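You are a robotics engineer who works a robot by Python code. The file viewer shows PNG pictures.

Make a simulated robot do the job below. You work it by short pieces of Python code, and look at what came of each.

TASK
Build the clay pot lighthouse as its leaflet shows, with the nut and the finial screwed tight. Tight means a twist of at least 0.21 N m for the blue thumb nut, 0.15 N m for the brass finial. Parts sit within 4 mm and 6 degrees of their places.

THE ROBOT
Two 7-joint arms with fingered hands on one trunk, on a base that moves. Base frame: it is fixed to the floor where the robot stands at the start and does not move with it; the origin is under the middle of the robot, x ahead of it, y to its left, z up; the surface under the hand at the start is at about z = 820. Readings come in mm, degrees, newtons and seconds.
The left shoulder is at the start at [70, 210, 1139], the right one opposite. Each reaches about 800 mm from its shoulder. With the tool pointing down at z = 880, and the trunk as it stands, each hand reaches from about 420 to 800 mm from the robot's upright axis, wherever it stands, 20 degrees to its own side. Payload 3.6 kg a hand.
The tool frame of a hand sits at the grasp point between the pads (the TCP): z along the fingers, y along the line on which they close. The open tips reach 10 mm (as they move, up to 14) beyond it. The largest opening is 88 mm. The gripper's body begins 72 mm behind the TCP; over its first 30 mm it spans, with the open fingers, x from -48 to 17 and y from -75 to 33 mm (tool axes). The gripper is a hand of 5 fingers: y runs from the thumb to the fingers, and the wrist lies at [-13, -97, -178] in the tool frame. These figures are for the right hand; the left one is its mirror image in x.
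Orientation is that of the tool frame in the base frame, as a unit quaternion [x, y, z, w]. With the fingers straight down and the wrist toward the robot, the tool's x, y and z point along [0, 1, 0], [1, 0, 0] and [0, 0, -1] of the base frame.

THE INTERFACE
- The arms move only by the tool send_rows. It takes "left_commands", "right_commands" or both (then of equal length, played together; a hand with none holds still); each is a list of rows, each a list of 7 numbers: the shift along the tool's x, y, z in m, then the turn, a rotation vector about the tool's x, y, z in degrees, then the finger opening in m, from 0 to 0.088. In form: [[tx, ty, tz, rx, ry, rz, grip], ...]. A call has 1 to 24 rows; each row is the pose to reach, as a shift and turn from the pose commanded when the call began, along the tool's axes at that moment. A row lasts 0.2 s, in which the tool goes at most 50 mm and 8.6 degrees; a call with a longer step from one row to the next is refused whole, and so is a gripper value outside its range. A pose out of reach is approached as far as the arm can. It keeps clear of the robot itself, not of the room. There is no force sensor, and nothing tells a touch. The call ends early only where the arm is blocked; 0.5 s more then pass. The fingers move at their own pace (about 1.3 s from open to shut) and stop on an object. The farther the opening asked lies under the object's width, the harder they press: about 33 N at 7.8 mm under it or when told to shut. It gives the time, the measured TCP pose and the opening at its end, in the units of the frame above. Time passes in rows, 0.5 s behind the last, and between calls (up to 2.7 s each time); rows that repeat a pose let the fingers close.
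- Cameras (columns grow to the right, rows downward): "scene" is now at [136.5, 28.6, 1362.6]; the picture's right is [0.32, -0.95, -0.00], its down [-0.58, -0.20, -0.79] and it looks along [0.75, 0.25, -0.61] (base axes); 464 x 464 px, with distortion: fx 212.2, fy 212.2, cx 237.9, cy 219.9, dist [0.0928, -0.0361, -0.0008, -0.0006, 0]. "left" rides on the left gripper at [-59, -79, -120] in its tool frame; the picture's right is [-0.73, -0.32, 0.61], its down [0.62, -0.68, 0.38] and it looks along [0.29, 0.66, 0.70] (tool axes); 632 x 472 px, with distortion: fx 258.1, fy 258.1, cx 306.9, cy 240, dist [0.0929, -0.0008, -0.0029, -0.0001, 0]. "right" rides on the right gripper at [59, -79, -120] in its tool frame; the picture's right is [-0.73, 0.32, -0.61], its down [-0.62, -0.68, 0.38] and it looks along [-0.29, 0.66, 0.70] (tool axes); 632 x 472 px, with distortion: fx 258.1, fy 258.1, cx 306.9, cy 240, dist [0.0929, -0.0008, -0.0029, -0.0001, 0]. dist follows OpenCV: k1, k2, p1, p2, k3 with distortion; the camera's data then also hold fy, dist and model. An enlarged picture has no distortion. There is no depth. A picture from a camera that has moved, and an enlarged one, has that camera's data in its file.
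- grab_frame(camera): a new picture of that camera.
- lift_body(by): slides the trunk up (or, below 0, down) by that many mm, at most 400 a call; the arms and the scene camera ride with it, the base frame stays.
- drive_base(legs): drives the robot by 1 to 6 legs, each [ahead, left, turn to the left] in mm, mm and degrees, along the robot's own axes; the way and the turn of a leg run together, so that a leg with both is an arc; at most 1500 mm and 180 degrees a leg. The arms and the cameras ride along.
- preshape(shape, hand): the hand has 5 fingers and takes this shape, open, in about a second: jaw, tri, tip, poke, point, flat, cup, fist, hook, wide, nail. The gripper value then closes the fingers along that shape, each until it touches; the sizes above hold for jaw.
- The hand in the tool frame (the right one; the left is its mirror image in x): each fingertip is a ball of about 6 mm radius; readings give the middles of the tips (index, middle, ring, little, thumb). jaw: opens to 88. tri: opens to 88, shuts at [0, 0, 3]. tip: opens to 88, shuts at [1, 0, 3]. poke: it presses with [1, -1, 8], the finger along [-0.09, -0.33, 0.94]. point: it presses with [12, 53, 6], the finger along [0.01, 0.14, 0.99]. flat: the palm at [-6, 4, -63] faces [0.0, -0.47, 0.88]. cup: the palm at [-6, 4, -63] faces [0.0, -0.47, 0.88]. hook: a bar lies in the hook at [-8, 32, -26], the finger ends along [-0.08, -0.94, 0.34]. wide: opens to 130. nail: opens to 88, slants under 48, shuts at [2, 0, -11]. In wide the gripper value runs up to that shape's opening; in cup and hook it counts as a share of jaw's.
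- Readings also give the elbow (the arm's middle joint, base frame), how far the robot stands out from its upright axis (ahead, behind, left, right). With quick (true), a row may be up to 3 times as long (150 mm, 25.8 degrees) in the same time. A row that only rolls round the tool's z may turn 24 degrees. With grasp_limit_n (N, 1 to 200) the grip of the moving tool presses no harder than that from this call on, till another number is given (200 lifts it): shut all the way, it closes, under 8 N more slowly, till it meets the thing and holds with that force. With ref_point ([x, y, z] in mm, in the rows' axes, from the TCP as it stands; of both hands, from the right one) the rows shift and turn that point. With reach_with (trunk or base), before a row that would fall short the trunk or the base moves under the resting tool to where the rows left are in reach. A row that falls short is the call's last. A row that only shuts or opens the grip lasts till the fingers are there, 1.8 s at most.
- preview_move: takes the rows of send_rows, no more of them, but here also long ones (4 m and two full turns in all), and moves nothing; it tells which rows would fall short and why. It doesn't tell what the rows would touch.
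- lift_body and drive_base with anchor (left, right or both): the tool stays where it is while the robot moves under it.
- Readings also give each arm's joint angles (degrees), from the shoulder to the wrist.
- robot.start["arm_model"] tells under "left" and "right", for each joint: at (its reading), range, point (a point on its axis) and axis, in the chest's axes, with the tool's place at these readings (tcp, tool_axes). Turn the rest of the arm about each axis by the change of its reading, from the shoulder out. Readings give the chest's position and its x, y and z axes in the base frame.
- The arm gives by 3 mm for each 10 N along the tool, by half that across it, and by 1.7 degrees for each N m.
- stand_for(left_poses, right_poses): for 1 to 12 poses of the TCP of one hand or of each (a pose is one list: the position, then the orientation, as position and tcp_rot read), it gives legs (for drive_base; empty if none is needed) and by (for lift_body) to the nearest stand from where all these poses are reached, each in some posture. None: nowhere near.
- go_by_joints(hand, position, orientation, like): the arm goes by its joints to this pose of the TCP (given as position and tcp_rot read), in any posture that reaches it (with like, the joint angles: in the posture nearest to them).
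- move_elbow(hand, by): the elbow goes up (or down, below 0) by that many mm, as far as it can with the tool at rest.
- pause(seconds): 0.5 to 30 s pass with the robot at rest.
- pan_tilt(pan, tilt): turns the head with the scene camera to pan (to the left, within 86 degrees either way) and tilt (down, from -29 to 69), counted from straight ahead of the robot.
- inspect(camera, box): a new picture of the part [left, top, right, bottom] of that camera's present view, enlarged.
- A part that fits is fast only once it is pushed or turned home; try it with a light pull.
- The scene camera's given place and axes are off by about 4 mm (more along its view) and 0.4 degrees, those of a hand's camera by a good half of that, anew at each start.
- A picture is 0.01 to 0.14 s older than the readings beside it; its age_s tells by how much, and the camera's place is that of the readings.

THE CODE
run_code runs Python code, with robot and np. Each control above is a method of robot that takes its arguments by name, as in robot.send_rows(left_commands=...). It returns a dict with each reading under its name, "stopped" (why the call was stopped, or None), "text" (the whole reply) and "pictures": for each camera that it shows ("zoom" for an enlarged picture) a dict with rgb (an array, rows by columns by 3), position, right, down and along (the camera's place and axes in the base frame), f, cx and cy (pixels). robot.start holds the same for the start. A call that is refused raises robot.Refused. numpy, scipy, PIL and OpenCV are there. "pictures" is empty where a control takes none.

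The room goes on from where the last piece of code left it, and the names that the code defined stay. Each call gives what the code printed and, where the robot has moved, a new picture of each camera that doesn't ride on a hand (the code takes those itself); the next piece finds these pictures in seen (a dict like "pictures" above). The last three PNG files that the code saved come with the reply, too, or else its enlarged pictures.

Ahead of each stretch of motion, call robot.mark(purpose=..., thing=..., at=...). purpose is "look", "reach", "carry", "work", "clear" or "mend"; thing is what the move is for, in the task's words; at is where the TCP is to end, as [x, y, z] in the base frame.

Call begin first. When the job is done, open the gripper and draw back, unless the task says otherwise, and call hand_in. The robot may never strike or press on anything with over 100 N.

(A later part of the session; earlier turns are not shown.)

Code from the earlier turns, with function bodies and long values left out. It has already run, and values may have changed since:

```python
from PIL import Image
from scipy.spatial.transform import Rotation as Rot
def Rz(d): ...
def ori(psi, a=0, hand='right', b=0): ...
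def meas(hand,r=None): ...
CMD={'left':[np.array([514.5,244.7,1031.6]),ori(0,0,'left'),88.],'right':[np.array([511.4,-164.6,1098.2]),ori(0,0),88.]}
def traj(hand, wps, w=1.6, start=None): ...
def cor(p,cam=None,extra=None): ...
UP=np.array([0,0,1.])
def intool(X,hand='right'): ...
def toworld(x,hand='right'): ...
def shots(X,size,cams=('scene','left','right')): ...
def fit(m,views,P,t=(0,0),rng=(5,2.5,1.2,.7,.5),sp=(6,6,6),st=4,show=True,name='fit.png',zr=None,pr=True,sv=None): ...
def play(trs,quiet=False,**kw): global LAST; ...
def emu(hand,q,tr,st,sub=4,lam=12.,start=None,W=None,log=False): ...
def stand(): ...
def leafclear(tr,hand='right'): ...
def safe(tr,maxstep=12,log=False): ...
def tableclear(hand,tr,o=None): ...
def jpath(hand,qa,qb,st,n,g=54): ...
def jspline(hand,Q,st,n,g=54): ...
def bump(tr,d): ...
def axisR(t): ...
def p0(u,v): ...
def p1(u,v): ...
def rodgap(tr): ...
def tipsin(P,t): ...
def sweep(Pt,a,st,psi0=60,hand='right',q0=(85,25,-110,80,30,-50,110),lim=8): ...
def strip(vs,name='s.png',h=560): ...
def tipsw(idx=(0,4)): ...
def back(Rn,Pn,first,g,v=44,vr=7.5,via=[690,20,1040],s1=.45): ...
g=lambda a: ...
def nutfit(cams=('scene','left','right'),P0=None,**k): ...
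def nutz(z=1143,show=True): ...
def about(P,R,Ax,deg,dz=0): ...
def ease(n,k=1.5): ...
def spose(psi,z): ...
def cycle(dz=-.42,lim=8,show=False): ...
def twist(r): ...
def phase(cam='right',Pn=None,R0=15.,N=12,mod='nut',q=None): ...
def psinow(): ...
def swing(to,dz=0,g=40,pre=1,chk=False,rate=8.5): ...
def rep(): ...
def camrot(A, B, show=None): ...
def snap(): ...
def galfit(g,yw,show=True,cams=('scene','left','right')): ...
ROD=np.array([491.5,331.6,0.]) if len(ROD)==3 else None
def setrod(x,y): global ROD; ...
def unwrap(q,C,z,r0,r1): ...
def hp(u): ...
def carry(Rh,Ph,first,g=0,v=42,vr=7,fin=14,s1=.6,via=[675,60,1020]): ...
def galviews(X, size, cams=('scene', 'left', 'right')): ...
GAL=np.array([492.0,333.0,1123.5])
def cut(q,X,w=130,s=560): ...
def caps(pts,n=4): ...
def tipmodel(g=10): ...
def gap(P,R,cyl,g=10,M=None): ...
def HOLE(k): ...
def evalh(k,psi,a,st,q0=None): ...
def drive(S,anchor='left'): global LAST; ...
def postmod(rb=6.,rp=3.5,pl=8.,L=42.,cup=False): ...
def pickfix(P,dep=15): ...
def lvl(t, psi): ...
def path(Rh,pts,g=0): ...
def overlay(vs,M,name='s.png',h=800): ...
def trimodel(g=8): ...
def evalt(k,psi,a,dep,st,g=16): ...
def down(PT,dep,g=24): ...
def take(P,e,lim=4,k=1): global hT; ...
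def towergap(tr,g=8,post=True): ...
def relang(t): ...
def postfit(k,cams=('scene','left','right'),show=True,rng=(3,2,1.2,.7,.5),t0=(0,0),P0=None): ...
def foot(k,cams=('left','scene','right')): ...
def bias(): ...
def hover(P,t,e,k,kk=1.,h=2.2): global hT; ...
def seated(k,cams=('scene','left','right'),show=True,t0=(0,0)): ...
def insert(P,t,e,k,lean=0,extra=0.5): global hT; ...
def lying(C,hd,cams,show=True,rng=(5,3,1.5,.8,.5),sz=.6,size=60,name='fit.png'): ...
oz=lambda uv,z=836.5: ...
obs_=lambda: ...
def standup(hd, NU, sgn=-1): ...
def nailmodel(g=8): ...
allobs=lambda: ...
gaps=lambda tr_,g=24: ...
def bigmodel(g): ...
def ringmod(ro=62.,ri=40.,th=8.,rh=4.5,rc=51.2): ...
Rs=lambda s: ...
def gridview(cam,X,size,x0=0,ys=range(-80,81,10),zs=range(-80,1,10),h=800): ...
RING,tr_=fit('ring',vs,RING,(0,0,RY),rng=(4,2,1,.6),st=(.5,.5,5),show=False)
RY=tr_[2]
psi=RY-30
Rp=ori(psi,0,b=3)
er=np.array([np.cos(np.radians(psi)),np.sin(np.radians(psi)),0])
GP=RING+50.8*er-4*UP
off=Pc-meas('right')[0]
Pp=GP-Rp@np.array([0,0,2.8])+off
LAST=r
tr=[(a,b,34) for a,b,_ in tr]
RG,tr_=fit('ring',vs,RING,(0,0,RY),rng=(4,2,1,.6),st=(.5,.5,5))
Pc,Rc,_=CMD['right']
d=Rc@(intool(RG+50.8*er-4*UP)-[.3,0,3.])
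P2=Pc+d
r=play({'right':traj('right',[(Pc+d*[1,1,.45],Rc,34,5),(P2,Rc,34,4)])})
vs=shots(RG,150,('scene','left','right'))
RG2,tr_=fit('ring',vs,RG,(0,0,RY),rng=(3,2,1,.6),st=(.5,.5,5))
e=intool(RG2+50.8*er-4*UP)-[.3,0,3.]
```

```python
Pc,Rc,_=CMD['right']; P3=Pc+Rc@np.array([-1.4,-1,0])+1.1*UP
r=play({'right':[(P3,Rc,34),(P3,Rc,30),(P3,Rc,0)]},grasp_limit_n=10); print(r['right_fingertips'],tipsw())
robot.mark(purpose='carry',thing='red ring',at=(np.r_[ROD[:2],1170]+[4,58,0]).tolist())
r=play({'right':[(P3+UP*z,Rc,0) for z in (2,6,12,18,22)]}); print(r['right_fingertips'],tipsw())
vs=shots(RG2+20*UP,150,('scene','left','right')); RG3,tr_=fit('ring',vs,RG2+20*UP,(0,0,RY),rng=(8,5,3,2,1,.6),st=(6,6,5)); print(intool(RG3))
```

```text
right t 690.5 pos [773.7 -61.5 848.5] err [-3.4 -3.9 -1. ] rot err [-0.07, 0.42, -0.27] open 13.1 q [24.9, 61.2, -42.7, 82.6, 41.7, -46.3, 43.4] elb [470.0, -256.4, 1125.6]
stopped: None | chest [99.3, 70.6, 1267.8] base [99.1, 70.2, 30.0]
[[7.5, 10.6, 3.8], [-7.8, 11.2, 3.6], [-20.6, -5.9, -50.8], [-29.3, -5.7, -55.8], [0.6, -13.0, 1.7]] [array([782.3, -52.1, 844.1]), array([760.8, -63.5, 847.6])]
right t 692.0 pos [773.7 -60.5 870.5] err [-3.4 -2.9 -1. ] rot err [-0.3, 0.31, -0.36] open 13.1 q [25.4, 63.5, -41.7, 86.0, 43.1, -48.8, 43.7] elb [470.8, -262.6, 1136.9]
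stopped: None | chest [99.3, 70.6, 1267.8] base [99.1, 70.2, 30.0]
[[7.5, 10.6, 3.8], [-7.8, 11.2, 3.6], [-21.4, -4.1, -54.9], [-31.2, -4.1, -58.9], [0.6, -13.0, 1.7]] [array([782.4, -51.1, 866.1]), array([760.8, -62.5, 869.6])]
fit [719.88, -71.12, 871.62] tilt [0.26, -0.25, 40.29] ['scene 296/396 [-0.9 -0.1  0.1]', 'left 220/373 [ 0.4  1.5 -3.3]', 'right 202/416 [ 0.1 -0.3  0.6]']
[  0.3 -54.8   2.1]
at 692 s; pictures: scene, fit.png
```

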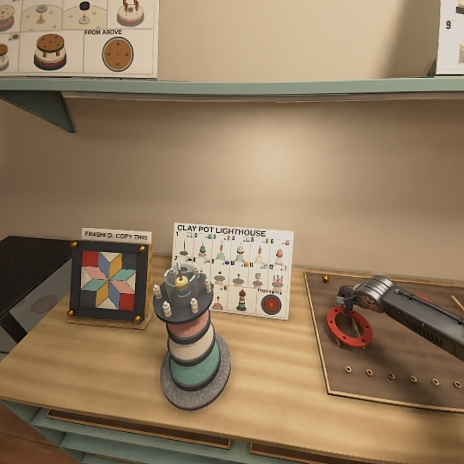

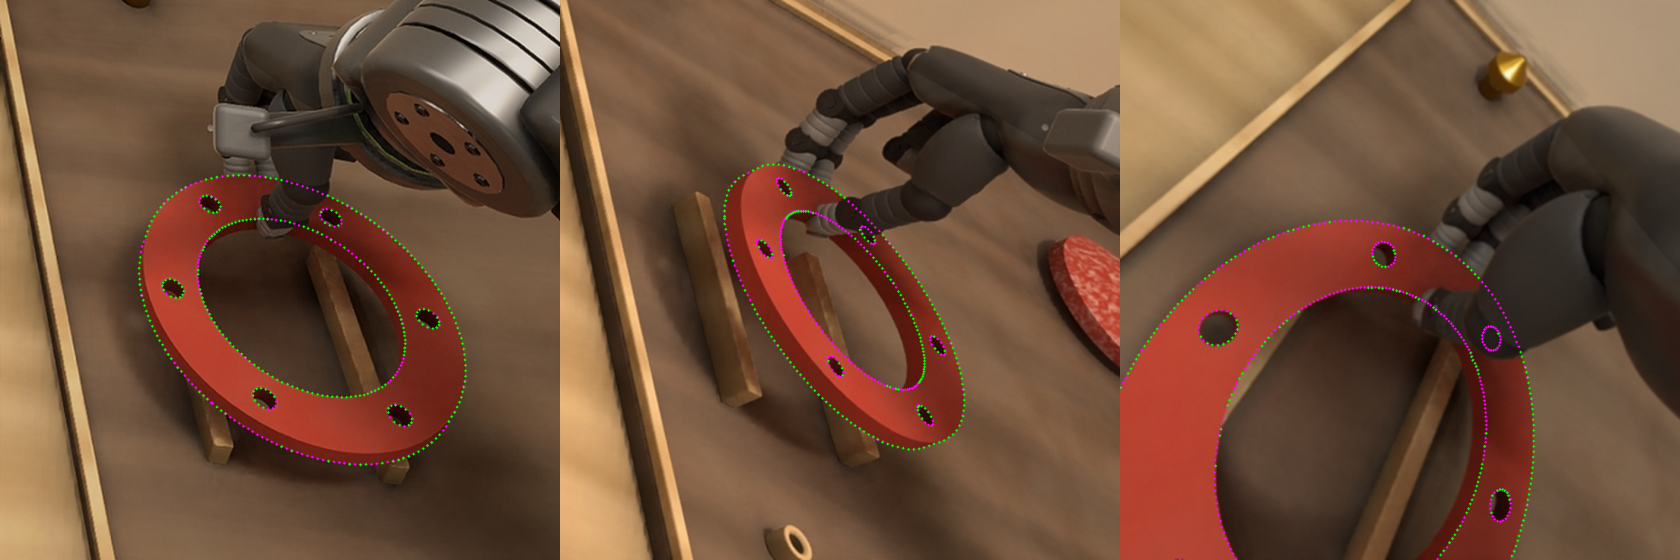

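```python
hT=intool(RG3); hR=meas('right')[1].T@axisR(tr_)
Pc,Rc,_=CMD['right']
Rh=Rz(115.9-tr_[2])@Rot.from_rotvec([-tr_[0],-tr_[1],0],degrees=True).as_matrix()@Rc
E86=np.array([np.cos(np.radians(85.9)),np.sin(np.radians(85.9)),0])
Pt=np.r_[GAL[:2],1232]+5*E86-Rh@hT; print(Pt)
rv2=Rot.from_matrix(Rh@Rc.T).as_rotvec(); R2=lambda s:Rot.from_rotvec(rv2*s).as_matrix()@Rc
st=stand()
for dz in (0,50,100):
    P0=Pc+dz*UP; st2=(st[0],st[1],st[2],st[3]+dz)
    w=[(P0+[-8,0,30],Rc,0,20),([725,90,1090],R2(.45),0,34),([610,300,1226],R2(.95),0,34),(Pt,Rh,0,22),(Pt-60*UP,Rh,0,14)]
    t_=traj('right',w,start=[P0,Rc,0]); print(dz,len(t_)); o=emu('right',LAST['right_joint angles'],t_,st2,start=[P0,Rc,0],log=5); print(max(x[2] for x in o),max(x[1] for x in o),leafclear(t_))
```

```text
[ 495.1  392.8 1230.9]
0 30
   [ 25.  64. -41.  87.  43. -50.  44.] err 0 step 1 [ 470. -269. 1142.]
   [ 37.  67. -40. 102.  55. -64.  31.] err 0 step 4 [ 487. -267. 1171.]
   [ 59.  55. -43. 104.  67. -81.  16.] err 0 step 5 [ 535. -198. 1187.]
   [ 85.  39. -63.  96.  82. -81.  10.] err 0 step 4 [ 570. -102. 1260.]
   [ 93.  23. -68.  89.  86. -81.  11.] err 0 step 2 [ 563.  -17. 1295.]
   [ 93.  14. -70.  89.  82. -78.  18.] err 0 step 1 [ 548.   33. 1297.]
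   [ 89.  15. -73.  92.  79. -75.  20.] err 0 step 0 [ 552.   27. 1273.]
6.505124079161071 2.0604776541210073e-07 (21, 167)
50 29
   [ 25.  64. -41.  87.  43. -50.  44.] err 0 step 1 [ 470. -269. 1192.]
   [ 36.  65. -41. 101.  55. -62.  29.] err 0 step 5 [ 489. -260. 1214.]
   [ 55.  51. -43. 104.  64. -79.  14.] err 0 step 3 [ 534. -182. 1215.]
   [ 79.  35. -60.  95.  78. -81.   7.] err 0 step 4 [ 568.  -79. 1280.]
   [ 84.  21. -64.  93.  77. -81.  13.] err 0 step 3 [ 561.   -4. 1299.]
   [ 82.  14. -68.  93.  72. -78.  18.] err 0 step 1 [ 549.   31. 1288.]
   [ 79.  15. -70.  94.  70. -76.  19.] err 0 step 0 [ 548.   27. 1272.]
5.765733256977512 2.143776291624864e-07 (23, 167)
100 28
   [ 25.  64. -41.  87.  43. -50.  44.] err 0 step 1 [ 470. -269. 1242.]
   [ 36.  63. -43. 100.  54. -60.  26.] err 0 step 5 [ 490. -251. 1253.]
   [ 52.  48. -46. 103.  62. -75.  11.] err 0 step 3 [ 532. -170. 1250.]
   [ 71.  30. -56.  95.  72. -81.   4.] err 0 step 4 [ 561.  -59. 1294.]
   [ 75.  18. -62.  95.  68. -81.  14.] err 0 step 3 [ 551.    8. 1304.]
   [ 72.  14. -67.  95.  63. -77.  16.] err 0 step 1 [ 539.   27. 1284.]
   [ 70.  14. -67.  95.  62. -76.  16.] err 0 step 0 [ 538.   24. 1275.]
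5.451587021161011 2.3573668538923547e-07 (23, 167)
at 692 s; pictures: none, as the robot has not moved
```

```python
w=[(Pc+[-10,3,30],Rc,0,20),([705,80,1080],R2(.45),0,34),([640,260,1222],R2(.9),0,34),(Pt+[50,-20,0],Rh,0,26),(Pt,Rh,0,16)]
tr=traj('right',w); print(len(tr),leafclear(tr)); safe(tr,12)
for a,b,_ in tr[::2]:
    cc=a+b@hT; print(cc.round(),'gap to rod',round(np.hypot(*(cc-GAL)[:2])-62))
```

```text
27 (36, 167)
emu step 8.0 err 0.0 end [ 95.  13. -70.  88.  84. -80.  18.]
27 rows; every row is in reach
[721. -68. 878.] gap to rod 400
[709. -57. 916.] gap to rod 384
[695. -28. 967.] gap to rod 352
[ 681.    2. 1017.] gap to rod 320
[ 670.   33. 1067.] gap to rod 287
[ 658.   73. 1110.] gap to rod 247
[ 648.  117. 1149.] gap to rod 204
[ 638.  163. 1188.] gap to rod 162
[ 626.  209. 1221.] gap to rod 120
[ 597.  248. 1226.] gap to rod 74
[ 568.  286. 1229.] gap to rod 27
[ 538.  318. 1232.] gap to rod -14
[ 510.  331. 1232.] gap to rod -44
[ 492.  338. 1232.] gap to rod -57
at 692 s; pictures: scene
```

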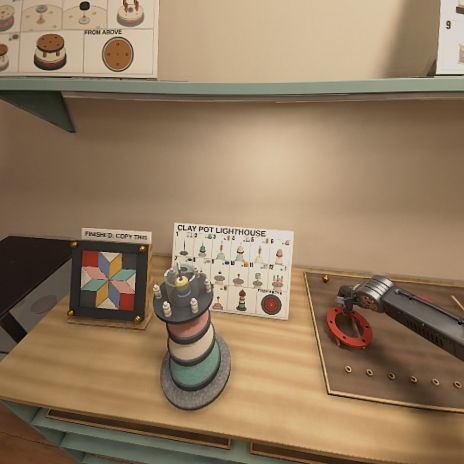

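```python
w=[(Pc+[-10,3,30],Rc,0,20),([705,80,1080],R2(.45),0,34),([640,255,1218],R2(.9),0,34),(Pt+[95,-45,0],Rh,0,26)]
tr=traj('right',w); print(len(tr)); safe(tr,12)
r=play({'right':tr}); print(r['right_fingertips'])
def ringnow(cams=('scene','left','right'),rng=(6,4,2,1,.6),ref=False,show=True):
    global hT,hR
    P0=toworld(hT); R0=meas('right')[1]@hR; u=R0[:,2]; tl=Rot.align_vectors([u],[UP])[0]; yw=(tl.inv()*Rot.from_matrix(R0)).as_rotvec(degrees=True)[2]
    vs=galviews(P0,150,cams) if ref else shots(P0,150,cams)
    P,t=fit('ring',vs,P0,(*tl.as_rotvec(degrees=True)[:2],yw),rng=rng,st=(5,5,4),show=show,**(dict(sv=[[.3]*3]*len(cams)) if ref else {})); hT=intool(P); hR=meas('right')[1].T@axisR(t); print('in tool',hT); return P,t
P,t=ringnow()
```

```text
21
emu step 7.9 err 0.0 end [ 93.  22. -67.  80.  88. -80.   2.]
21 rows; every row is in reach
right t 696.7 pos [ 589.3  346.6 1230.9] err [-0.8 -1.2 -0. ] rot err [0.1, 0.35, -0.06] open 12.2 q [103.2, 24.3, -83.0, 80.4, 99.7, -70.2, 0.7] elb [558.1, -22.1, 1337.8]
stopped: None | chest [98.9, 72.2, 1266.8] base [99.1, 70.2, 30.0]
[[7.5, 10.6, 3.8], [-7.8, 11.2, 3.6], [-21.4, -4.1, -54.9], [-31.2, -4.1, -58.9], [0.6, -13.0, 1.7]]
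fit [587.12, 292.76, 1230.99] tilt [-0.37, -0.54, 116.78] ['scene 391/541 [-1.6 -0.1  1.1]', 'left 269/400 [ 1.4  0.7 -1.8]', 'right 228/395 [ 0.2 -0.2  0.2]']
in tool [ -0.3 -53.8   2.9]
at 697 s; pictures: scene, fit.png
```

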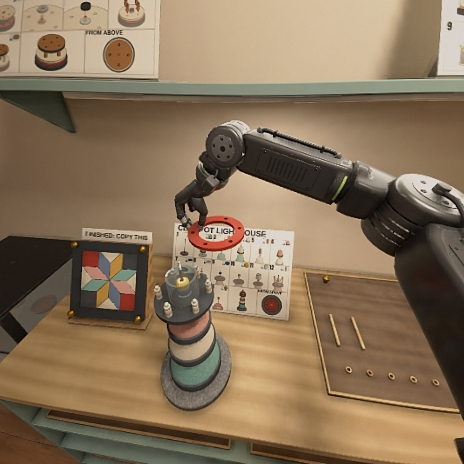

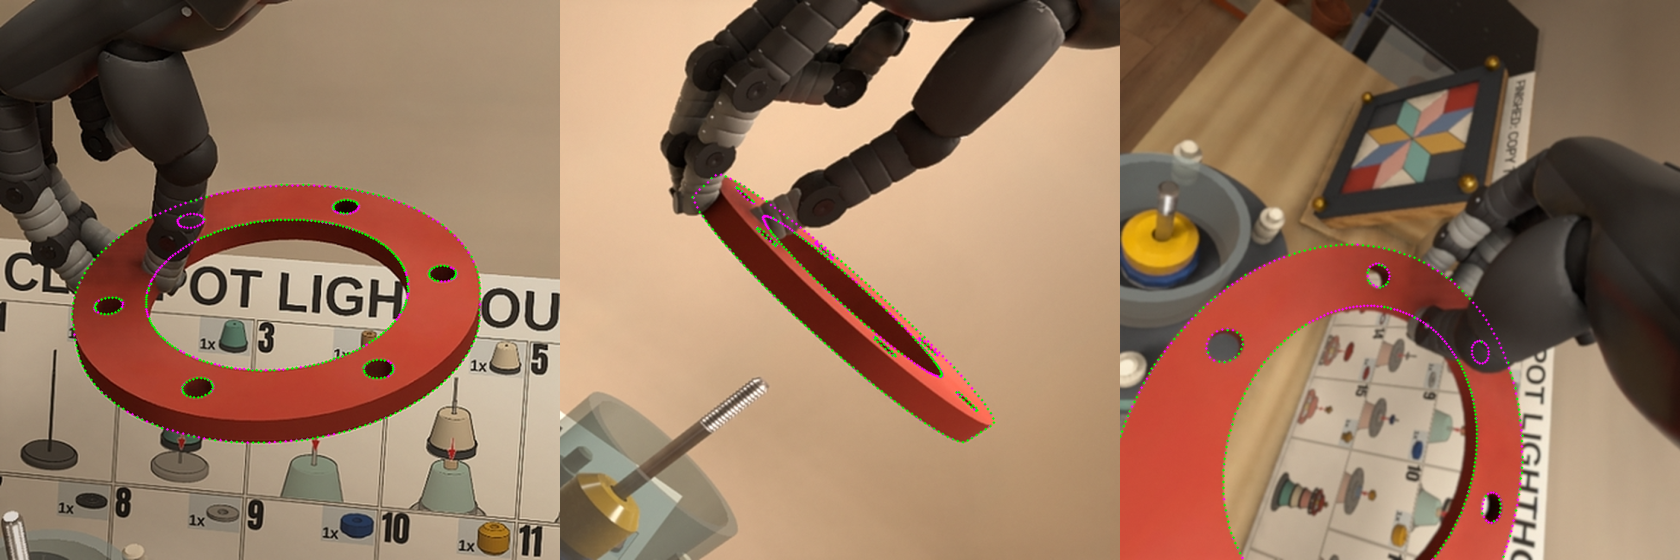

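```python
a=gridview('scene',[0,-15,-15],45,0,ys=range(-50,31,5),zs=range(-50,11,5),h=850); b=gridview('left',[0,-15,-15],45,0,ys=range(-50,31,5),zs=range(-50,11,5),h=850)
Image.fromarray(np.hstack([a,b[:,150:1000]])).save('o.png')
for cam in ('scene','left'): print(meas('right')[1].T@(cor(shots(toworld([0,0,0]),100,(cam,))[0])['position']-meas('right')[0]))
```

```text
[ 347.2 -248.8 -252.5]
[514.9 158.9 -48.1]
at 697 s; pictures: o.png
```

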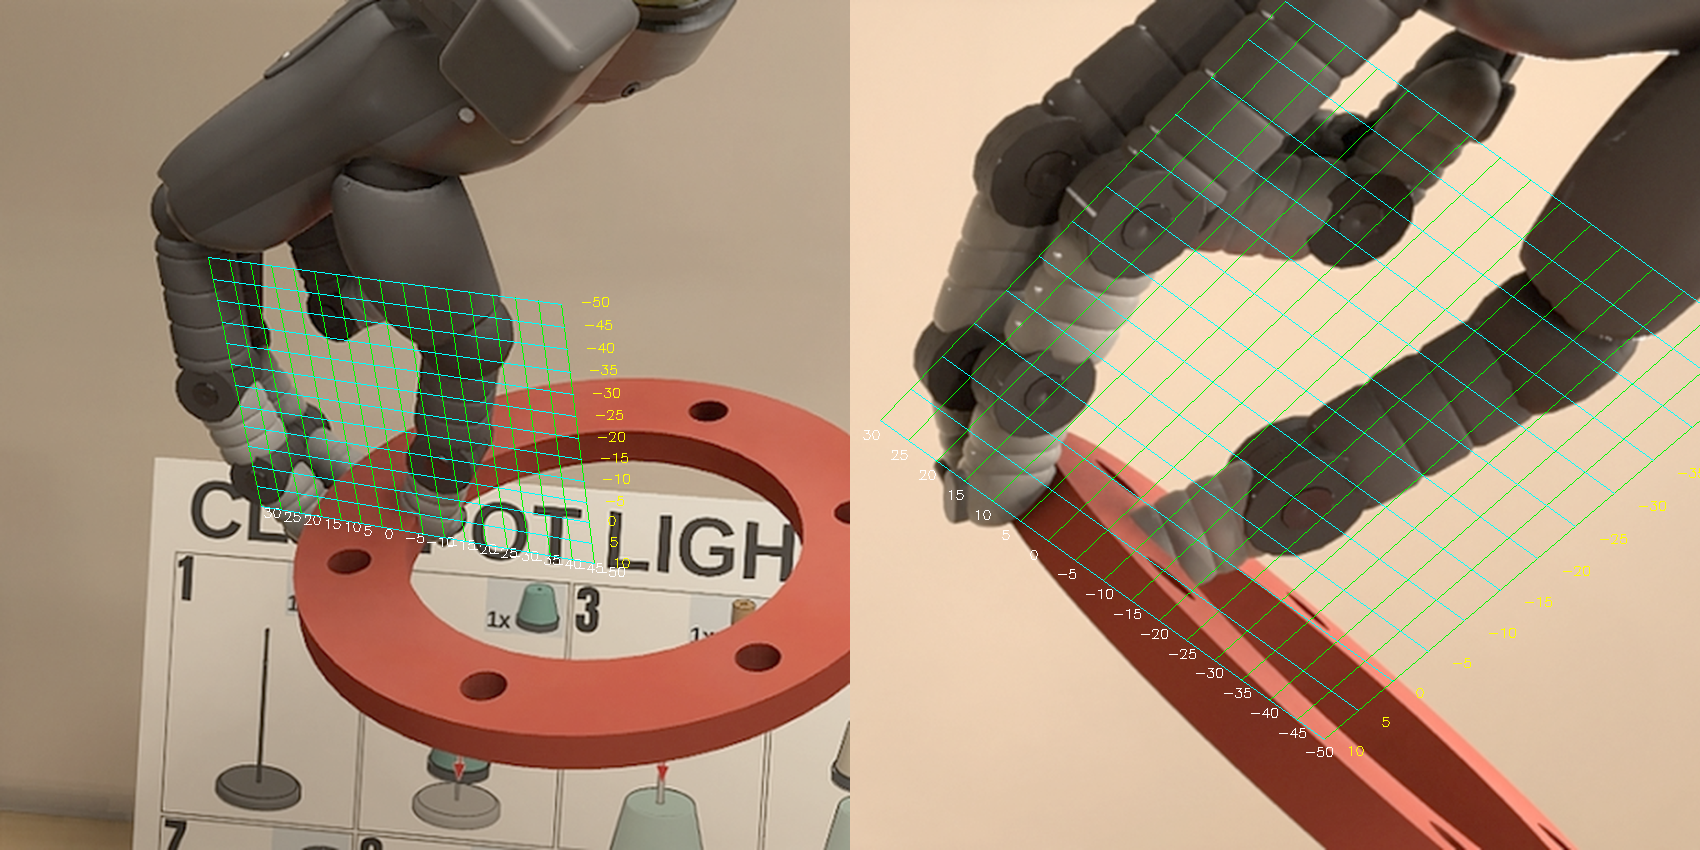

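```python
def ringto(P,t,Pd,yaw=115.9,k=1.):
    Q=Rz(yaw-t[2])@Rot.from_rotvec([-k*t[0],-k*t[1],0],degrees=True).as_matrix(); p,_=meas('right'); Pc,Rc,_=CMD['right']
    return Pc+(np.array(Pd)+Q@(p-P)-p),Q@Rc
P1,R1=ringto(P,t,np.r_[GAL[:2],1232]+5*E86)
tr=traj('right',[(P1,R1,0,22),(P1-43*UP,R1,0,12)],w=1.3); safe(tr,12)
for a,b,_ in tr: cc=a+b@hT; print((cc-GAL)[:2].round(),round(cc[2]),end=' | ')
Pf=P1-71*UP+3*E86
for bb in (0,8,14):
    Rb_=R1@Rot.from_euler('x',bb,degrees=True).as_matrix(); t_=tr+traj('right',[(Pf,R1,0,10),(Pf,Rb_,0,10,4)],start=list(tr[-1])); o=emu('right',LAST['right_joint angles'],t_,stand()); print(bb,o[-1][0].round(),round(o[-1][1],1),o[-1][3].round())
```

```text
emu step 3.6 err 0.0 end [103.  17. -87.  91.  91. -63.  21.]
10 rows; every row is in reach
[ 88. -35.] 1231 | [ 70. -27.] 1231 | [ 51. -18.] 1232 | [32. -8.] 1232 | [13.  1.] 1232 | [2. 6.] 1227 | [1. 6.] 1216 | [1. 6.] 1205 | [1. 6.] 1194 | [1. 6.] 1189 | 0 [100.  17. -89.  92.  89. -61.  22.] 0.0 [ 551.   15. 1322.]
8 [102.  12. -90.  85.  94. -68.  18.] 0.0 [ 540.   40. 1330.]
14 [102.   8. -90.  78.  97. -74.  15.] 0.0 [ 530.   59. 1334.]
at 697 s; pictures: scene
```

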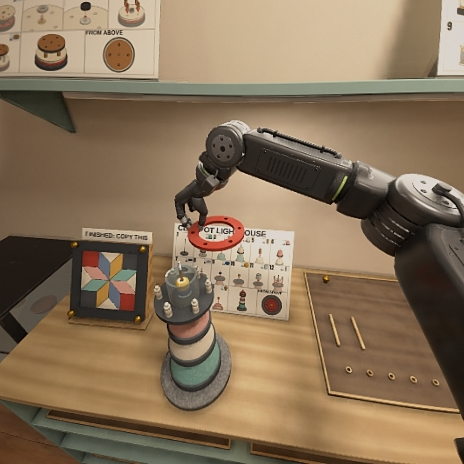

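```python
r=play({'right':tr}); print(r['right_fingertips'])
P,t=ringnow(ref=True); print('ring - axis',P-np.r_[GAL[:2],0],'along',(P-GAL)@E86)
```

```text
right t 699.0 pos [ 496.8  393.5 1187.9] err [ 0.6  0.5 -1.4] rot err [-0.14, 0.24, -0.22] open 12.3 q [103.4, 17.0, -88.0, 90.7, 92.1, -63.4, 20.5] elb [548.4, 15.1, 1337.1]
stopped: None | chest [99.3, 72.9, 1266.5] base [99.1, 70.2, 30.0]
[[8.2, 10.0, 3.4], [-7.8, 11.2, 3.6], [-21.4, -4.1, -54.9], [-31.2, -4.1, -58.9], [0.6, -13.0, 1.7]]
ref scene [-1.23, -0.79, 0.18]
ref left [1.35, -0.49, -2.67]
ref right [0.68, -1.29, -0.07]
fit [493.79, 339.45, 1190.97] tilt [-0.01, 0.71, 117.16] ['scene 423/587 [-0.1  0.  -0. ]', 'left 296/462 [0.2 0.1 0. ]', 'right 210/403 [-0.1 -0.1 -0. ]']
in tool [ -0.4 -54.2  -0.1]
ring - axis [   1.8    6.5 1191. ] along 6.565220294937054
at 699 s; pictures: scene, fit.png
```

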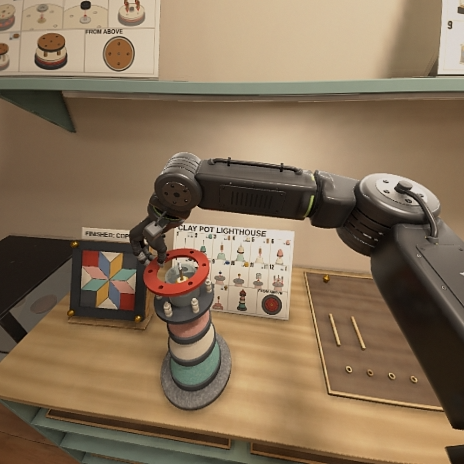

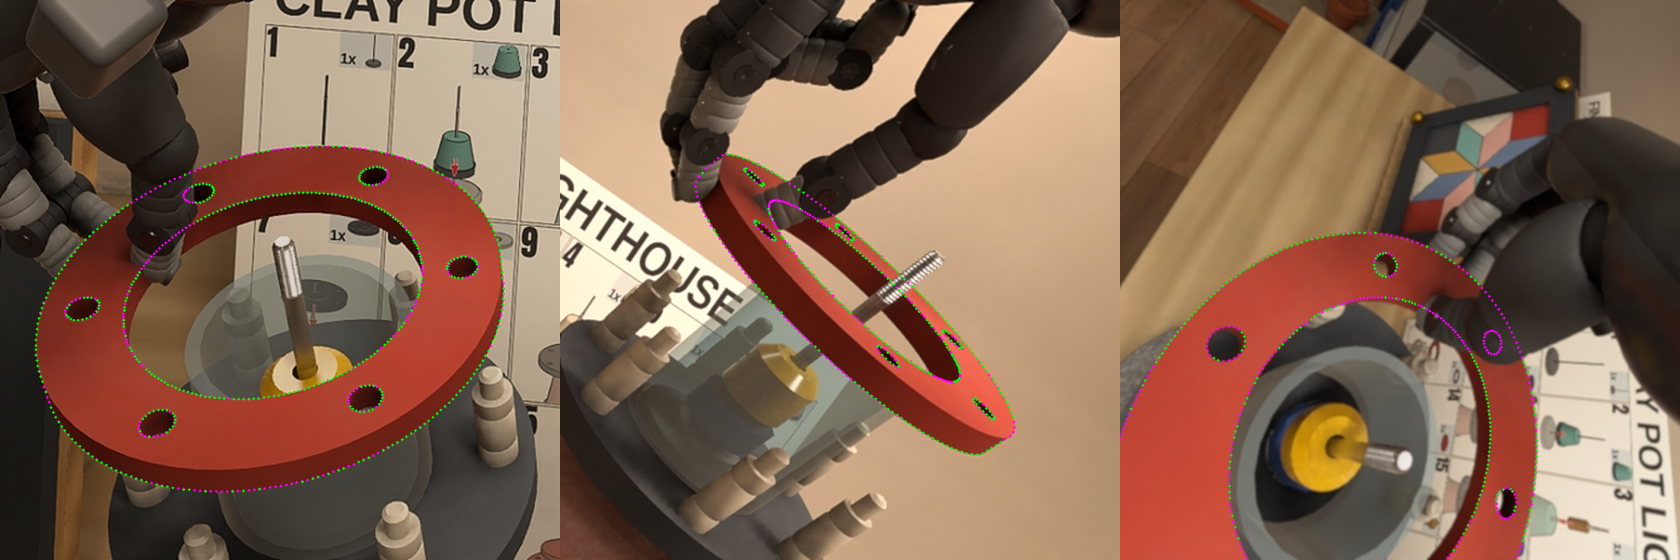

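```python
vs=galviews(np.r_[GAL[:2],1160],100); GL,tg=fit('glass',vs,np.r_[GAL[:2],1177.6],(0,0),rng=(2.5,1.5,.8,.5),st=.2,sv=[[.25]*3]*3,name='g.png'); print(GL-GAL)
```

```text
ref scene [-1.22, -0.79, 0.17]
ref left [1.27, -0.43, -2.62]
ref right [0.7, -1.32, -0.02]
fit [492.0, 332.76, 1177.46] tilt [0.01, 0.05] ['scene 292/505 [ 0.   0.1 -0.1]', 'left 150/626 [-0.  -0.1 -0. ]', 'right 345/525 [-0.  -0.   0.1]']
[ 0.  -0.2 54. ]
at 699 s; pictures: g.png
```

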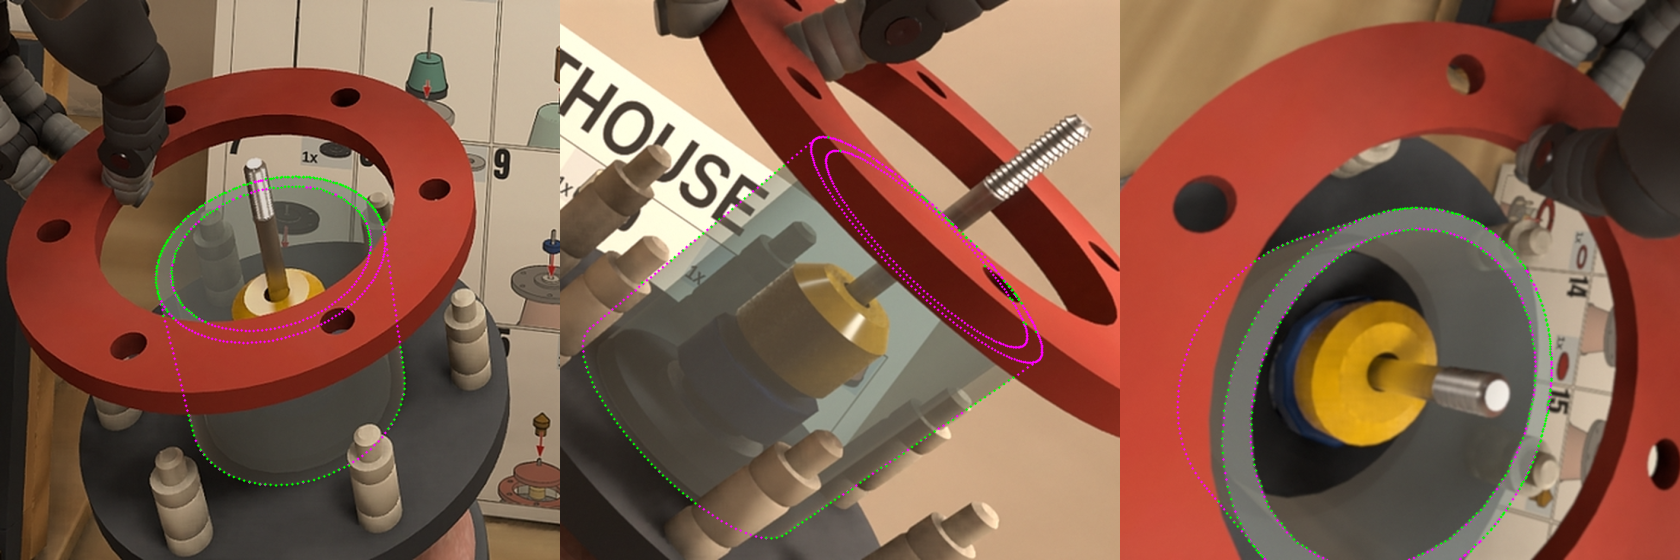

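```python
Pa,Ra=ringto(P,t,np.r_[GAL[:2],1184]+5.5*E86); Pb_,_=ringto(P,t,np.r_[GAL[:2],1175]+6.2*E86); Pd,_=ringto(P,t,np.r_[GAL[:2],1165]+7.3*E86)
r=play({'right':traj('right',[(Pa,Ra,0,5),(Pb_,Ra,0,5),(Pd,Ra,0,4)],w=1.2)}); print(r['right_fingertips'])
P,t=ringnow(ref=True,rng=(3,2,1,.6)); ET=np.cross(UP,E86); print('z',P[2],'along',(P-GAL)@E86,'side',(P-GAL)@ET)
strip(shots(np.r_[GAL[:2],1168]+38*E86,36,('scene','left','right')),'s.png',560)
```

```text
right t 700.8 pos [ 496.3  393.6 1162.8] err [ 0.2 -0.1 -0.5] rot err [-0.15, 0.46, 0.02] open 12.3 q [101.3, 17.2, -89.8, 92.7, 88.2, -61.3, 23.4] elb [554.3, 14.2, 1327.1]
stopped: None | chest [99.2, 72.9, 1266.5] base [99.1, 70.2, 30.0]
[[8.2, 10.0, 3.4], [-7.8, 11.2, 3.6], [-21.4, -4.1, -54.9], [-31.2, -4.1, -58.9], [0.6, -13.0, 1.7]]
ref scene [-1.34, -0.7, 0.21]
ref left [1.17, -0.21, -2.55]
ref right [1.2, 0.11, 0.28]
fit [492.38, 339.82, 1164.88] tilt [0.11, 0.24, 116.15] ['scene 410/580 [-0.  -0.1 -0. ]', 'left 303/482 [ 0.1  0.2 -0. ]', 'right 192/393 [-0.1 -0.1  0.1]']
in tool [ -0.5 -54.    0.8]
z 1164.8803968419734 along 6.827845125569263 side 0.112406451656519
at 701 s; pictures: scene, fit.png, s.png
```

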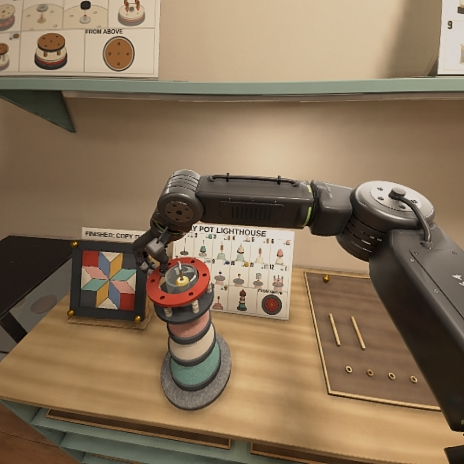

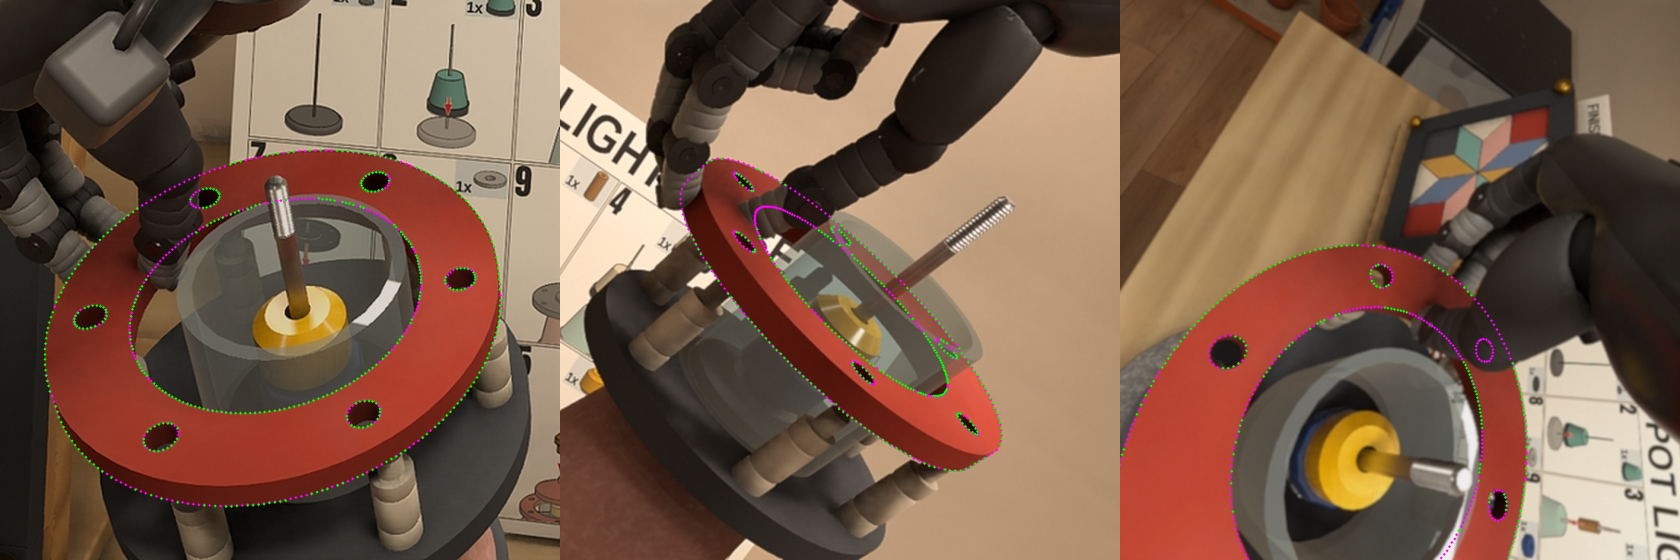

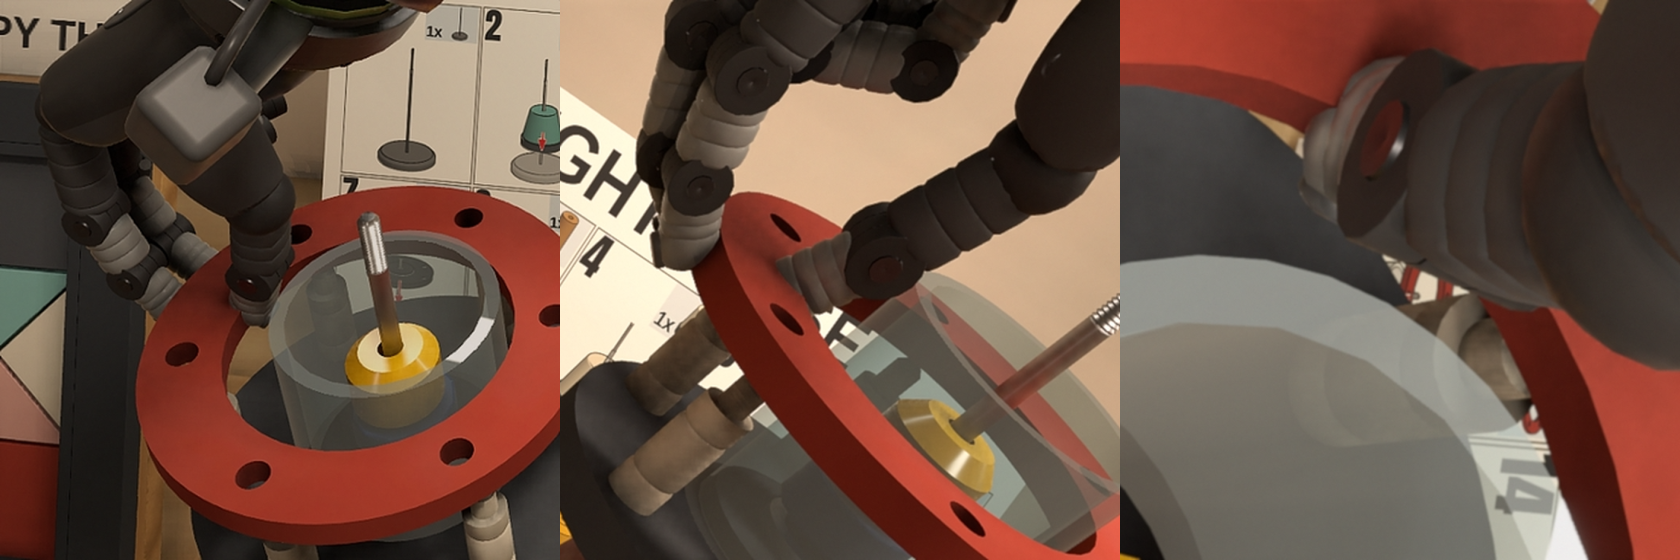

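```python
Pd,Rd=ringto(P,t,np.r_[GAL[:2],1160.9]+7.5*E86)
r=play({'right':traj('right',[(Pd,Rd,0,1.6)],w=1.2)}); 
P,t=ringnow(ref=True,rng=(2,1,.6)); print('z',P[2],'along',(P-GAL)@E86,'side',(P-GAL)@ET)
```

```text
right t 702.1 pos [ 497.2  393.9 1159.2] err [ 0.7 -0.4 -0.1] rot err [0.06, 0.34, -0.18] open 11.8 q [101.1, 17.2, -90.3, 93.0, 87.0, -60.9, 24.4] elb [553.4, 16.3, 1325.3]
stopped: None | chest [98.9, 72.7, 1266.5] base [99.1, 70.2, 30.0]
ref scene [-1.37, -0.72, 0.18]
ref left [1.01, -0.05, -2.5]
ref right [0.79, -0.37, 0.01]
fit [492.82, 341.04, 1162.74] tilt [-1.82, 0.29, 115.94] ['scene 409/578 [ 0. -0. -0.]', 'left 297/489 [ 0.  -0.  -0.1]', 'right 192/393 [-0.1  0.1  0.1]']
in tool [ -0.4 -53.2  -0.8]
z 1162.7443688813994 along 8.077907895963873 side -0.24791537764907542
at 702 s; pictures: scene, fit.png
```

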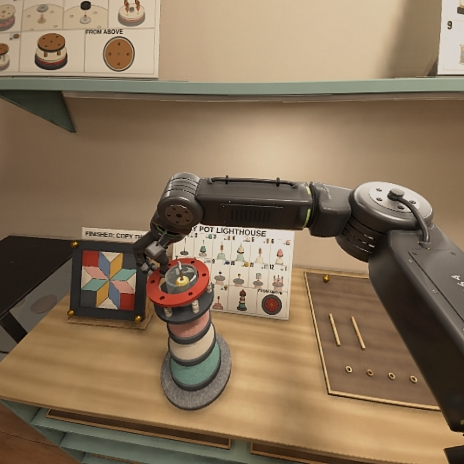

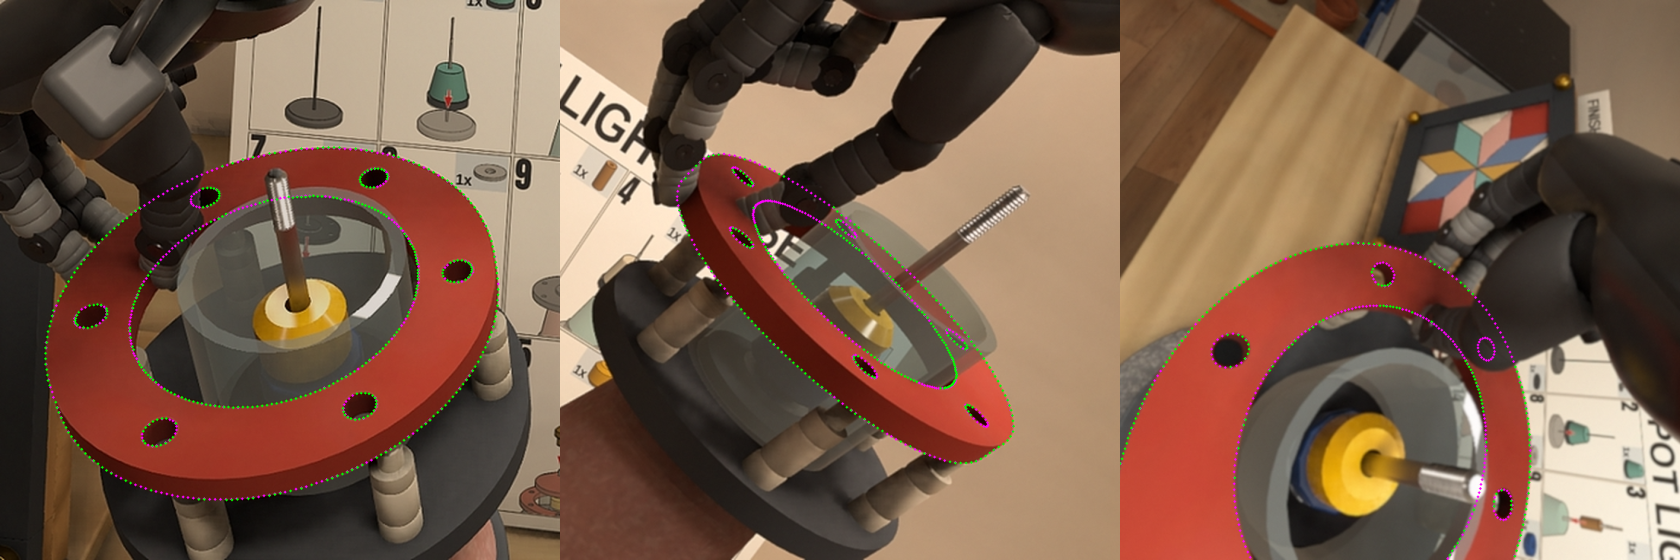

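```python
vs=galviews(np.r_[GAL[:2],1160],100); GL,tg=fit('glass',vs,np.r_[GAL[:2],1177.6],(0,0),rng=(2.5,1.5,.8,.5),st=1,sv=[[.25]*3]*3,show=False); print(GL-GAL)
def cu(X,cam,half=14,n=420):
    q=shots(X,max(half*1.6,26),(cam,))[0]; c=cor(q); sc=c['f']/((X-c['position'])@c['along']); return (255*(cut(q,X,half*sc,n)/255.)**.65).astype(np.uint8)
Image.fromarray(np.vstack([np.hstack([cu(HOLE(k)+32*UP,'left') for k in (1,2,3,4)]),np.hstack([cu(HOLE(k)+32*UP,'scene') for k in (2,3,4)]+[cu(np.r_[GAL[:2],1163]-32*E86,'scene')])])).save('o.png')
```

```text
ref scene [-1.37, -0.72, 0.19]
ref left [1.0, -0.04, -2.5]
ref right [0.77, -0.32, 0.02]
fit [492.02, 332.87, 1177.63] tilt [-0.05, 0.18] ['scene 377/505 [ 0.  -0.  -0.1]', 'left 430/626 [-0.1 -0.1 -0.1]', 'right 295/441 [0.1 0.2 0.3]']
[ 0.  -0.1 54.1]
at 702 s; pictures: o.png
```

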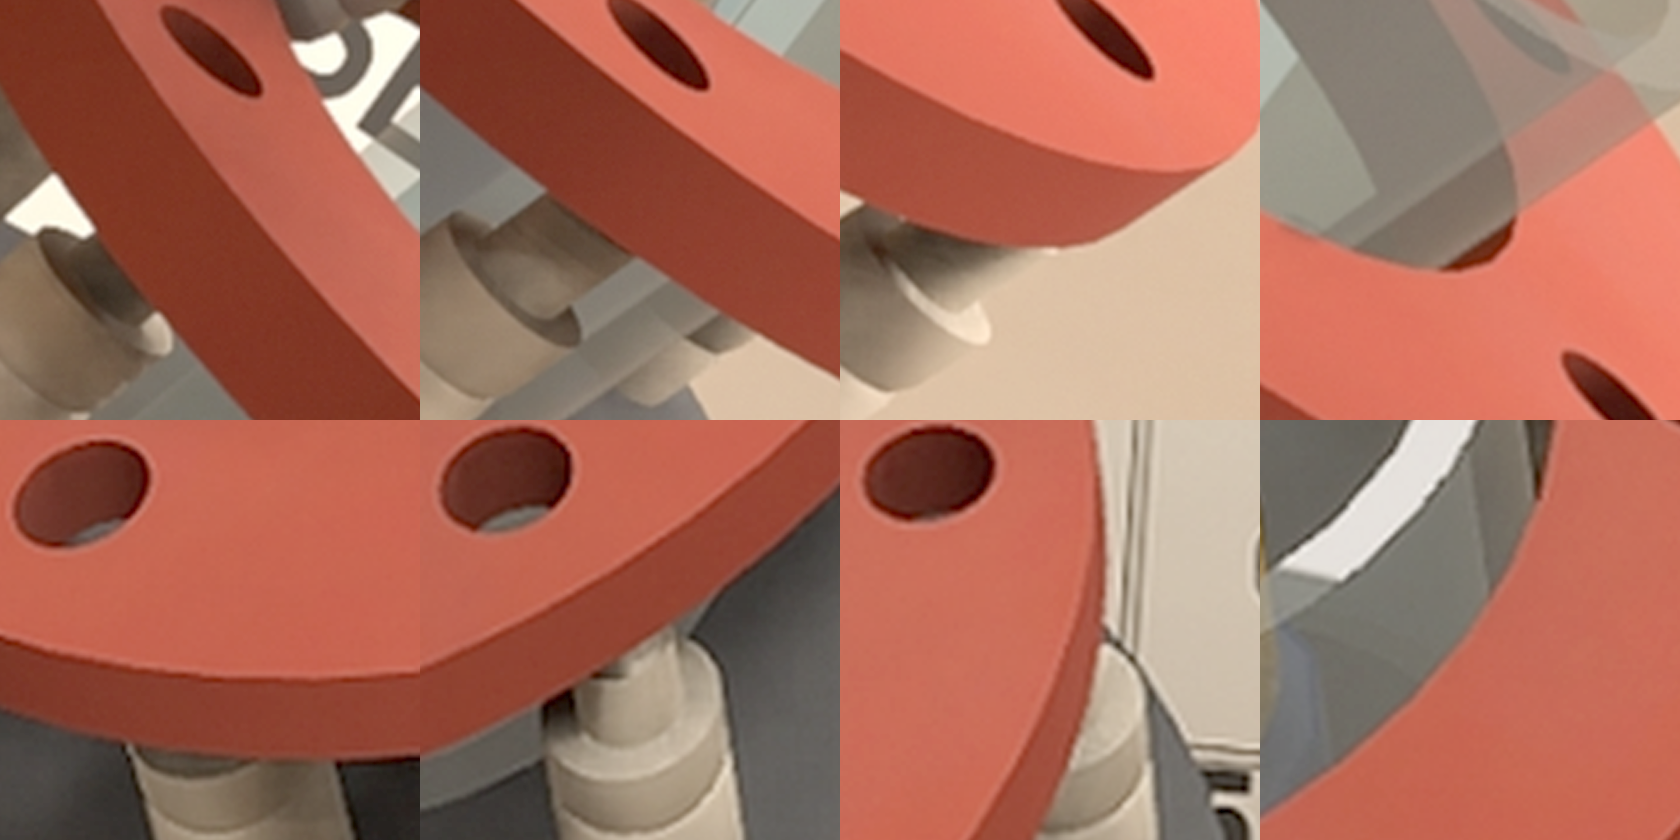

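```python
Pc,Rc,_=CMD['right']; piv=np.array([0,-18,2.])
def lean(bb,dy=0,dz=0): R_=Rc@Rot.from_euler('x',bb,degrees=True).as_matrix(); return Pc+Rc@piv-R_@piv+dy*E86+dz*UP,R_
robot.mark(purpose='clear',thing='red ring',at=(Pc+12*UP).tolist())
tr=[(*lean(0,0,.4),0),(*lean(2,0,.5),23),(*lean(6,0,.6),23),(*lean(10,-.3,.8),23),(*lean(12,-.5,1),23)]; safe(tr,12)
r=play({'right':tr}); print(r['right_fingertips'])
def ringat(P0,t0,cams=('scene','left','right'),rng=(3,2,1,.6),show=True):
    vs=galviews(P0,150,cams); P,t=fit('ring',vs,P0,t0,rng=rng,st=(3,3,3),sv=[[.3]*3]*len(cams),show=show); print('z %.2f along %.2f side %.2f yaw err %.2f'%(P[2],(P-GAL)@E86,(P-GAL)@ET,t[2]-115.9)); return P,t
P,t=ringat(P-1.3*UP,(0,0,116))
strip(shots(np.r_[GAL[:2],1168]+38*E86,36,('scene','left','right')),'s.png',560)
```

```text
emu step 3.9 err 0.0 end [103.  10. -91.  82.  95. -72.  18.]
5 rows; every row is in reach
right t 703.8 pos [ 496.1  393.3 1156.6] err [-0.4 -0.4  0.1] rot err [-0.03, 0.49, -0.22] open 22.5 q [104.5, 9.6, -93.5, 81.6, 97.6, -70.0, 17.9] elb [533.2, 52.8, 1340.2]
stopped: None | chest [99.1, 73.1, 1266.0] base [99.1, 70.2, 30.0]
[[8.4, 17.1, 3.0], [-7.0, 18.1, 4.1], [-21.0, -4.7, -49.2], [-30.8, -5.7, -55.5], [-0.2, -18.0, 2.1]]
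ref scene [-1.23, -0.86, 0.28]
ref left [1.17, -0.33, -2.47]
ref right [-0.78, 0.11, 1.1]
fit [493.06, 340.22, 1161.21] tilt [-0.05, 0.14, 116.05] ['scene 409/582 [-0.3  0.5  0.1]', 'left 353/488 [0.1 0.  0.1]', 'right 207/421 [ 0.2 -0.5 -0.2]']
z 1161.21 along 7.28 side -0.54 yaw err 0.15
at 704 s; pictures: scene, fit.png, s.png
```

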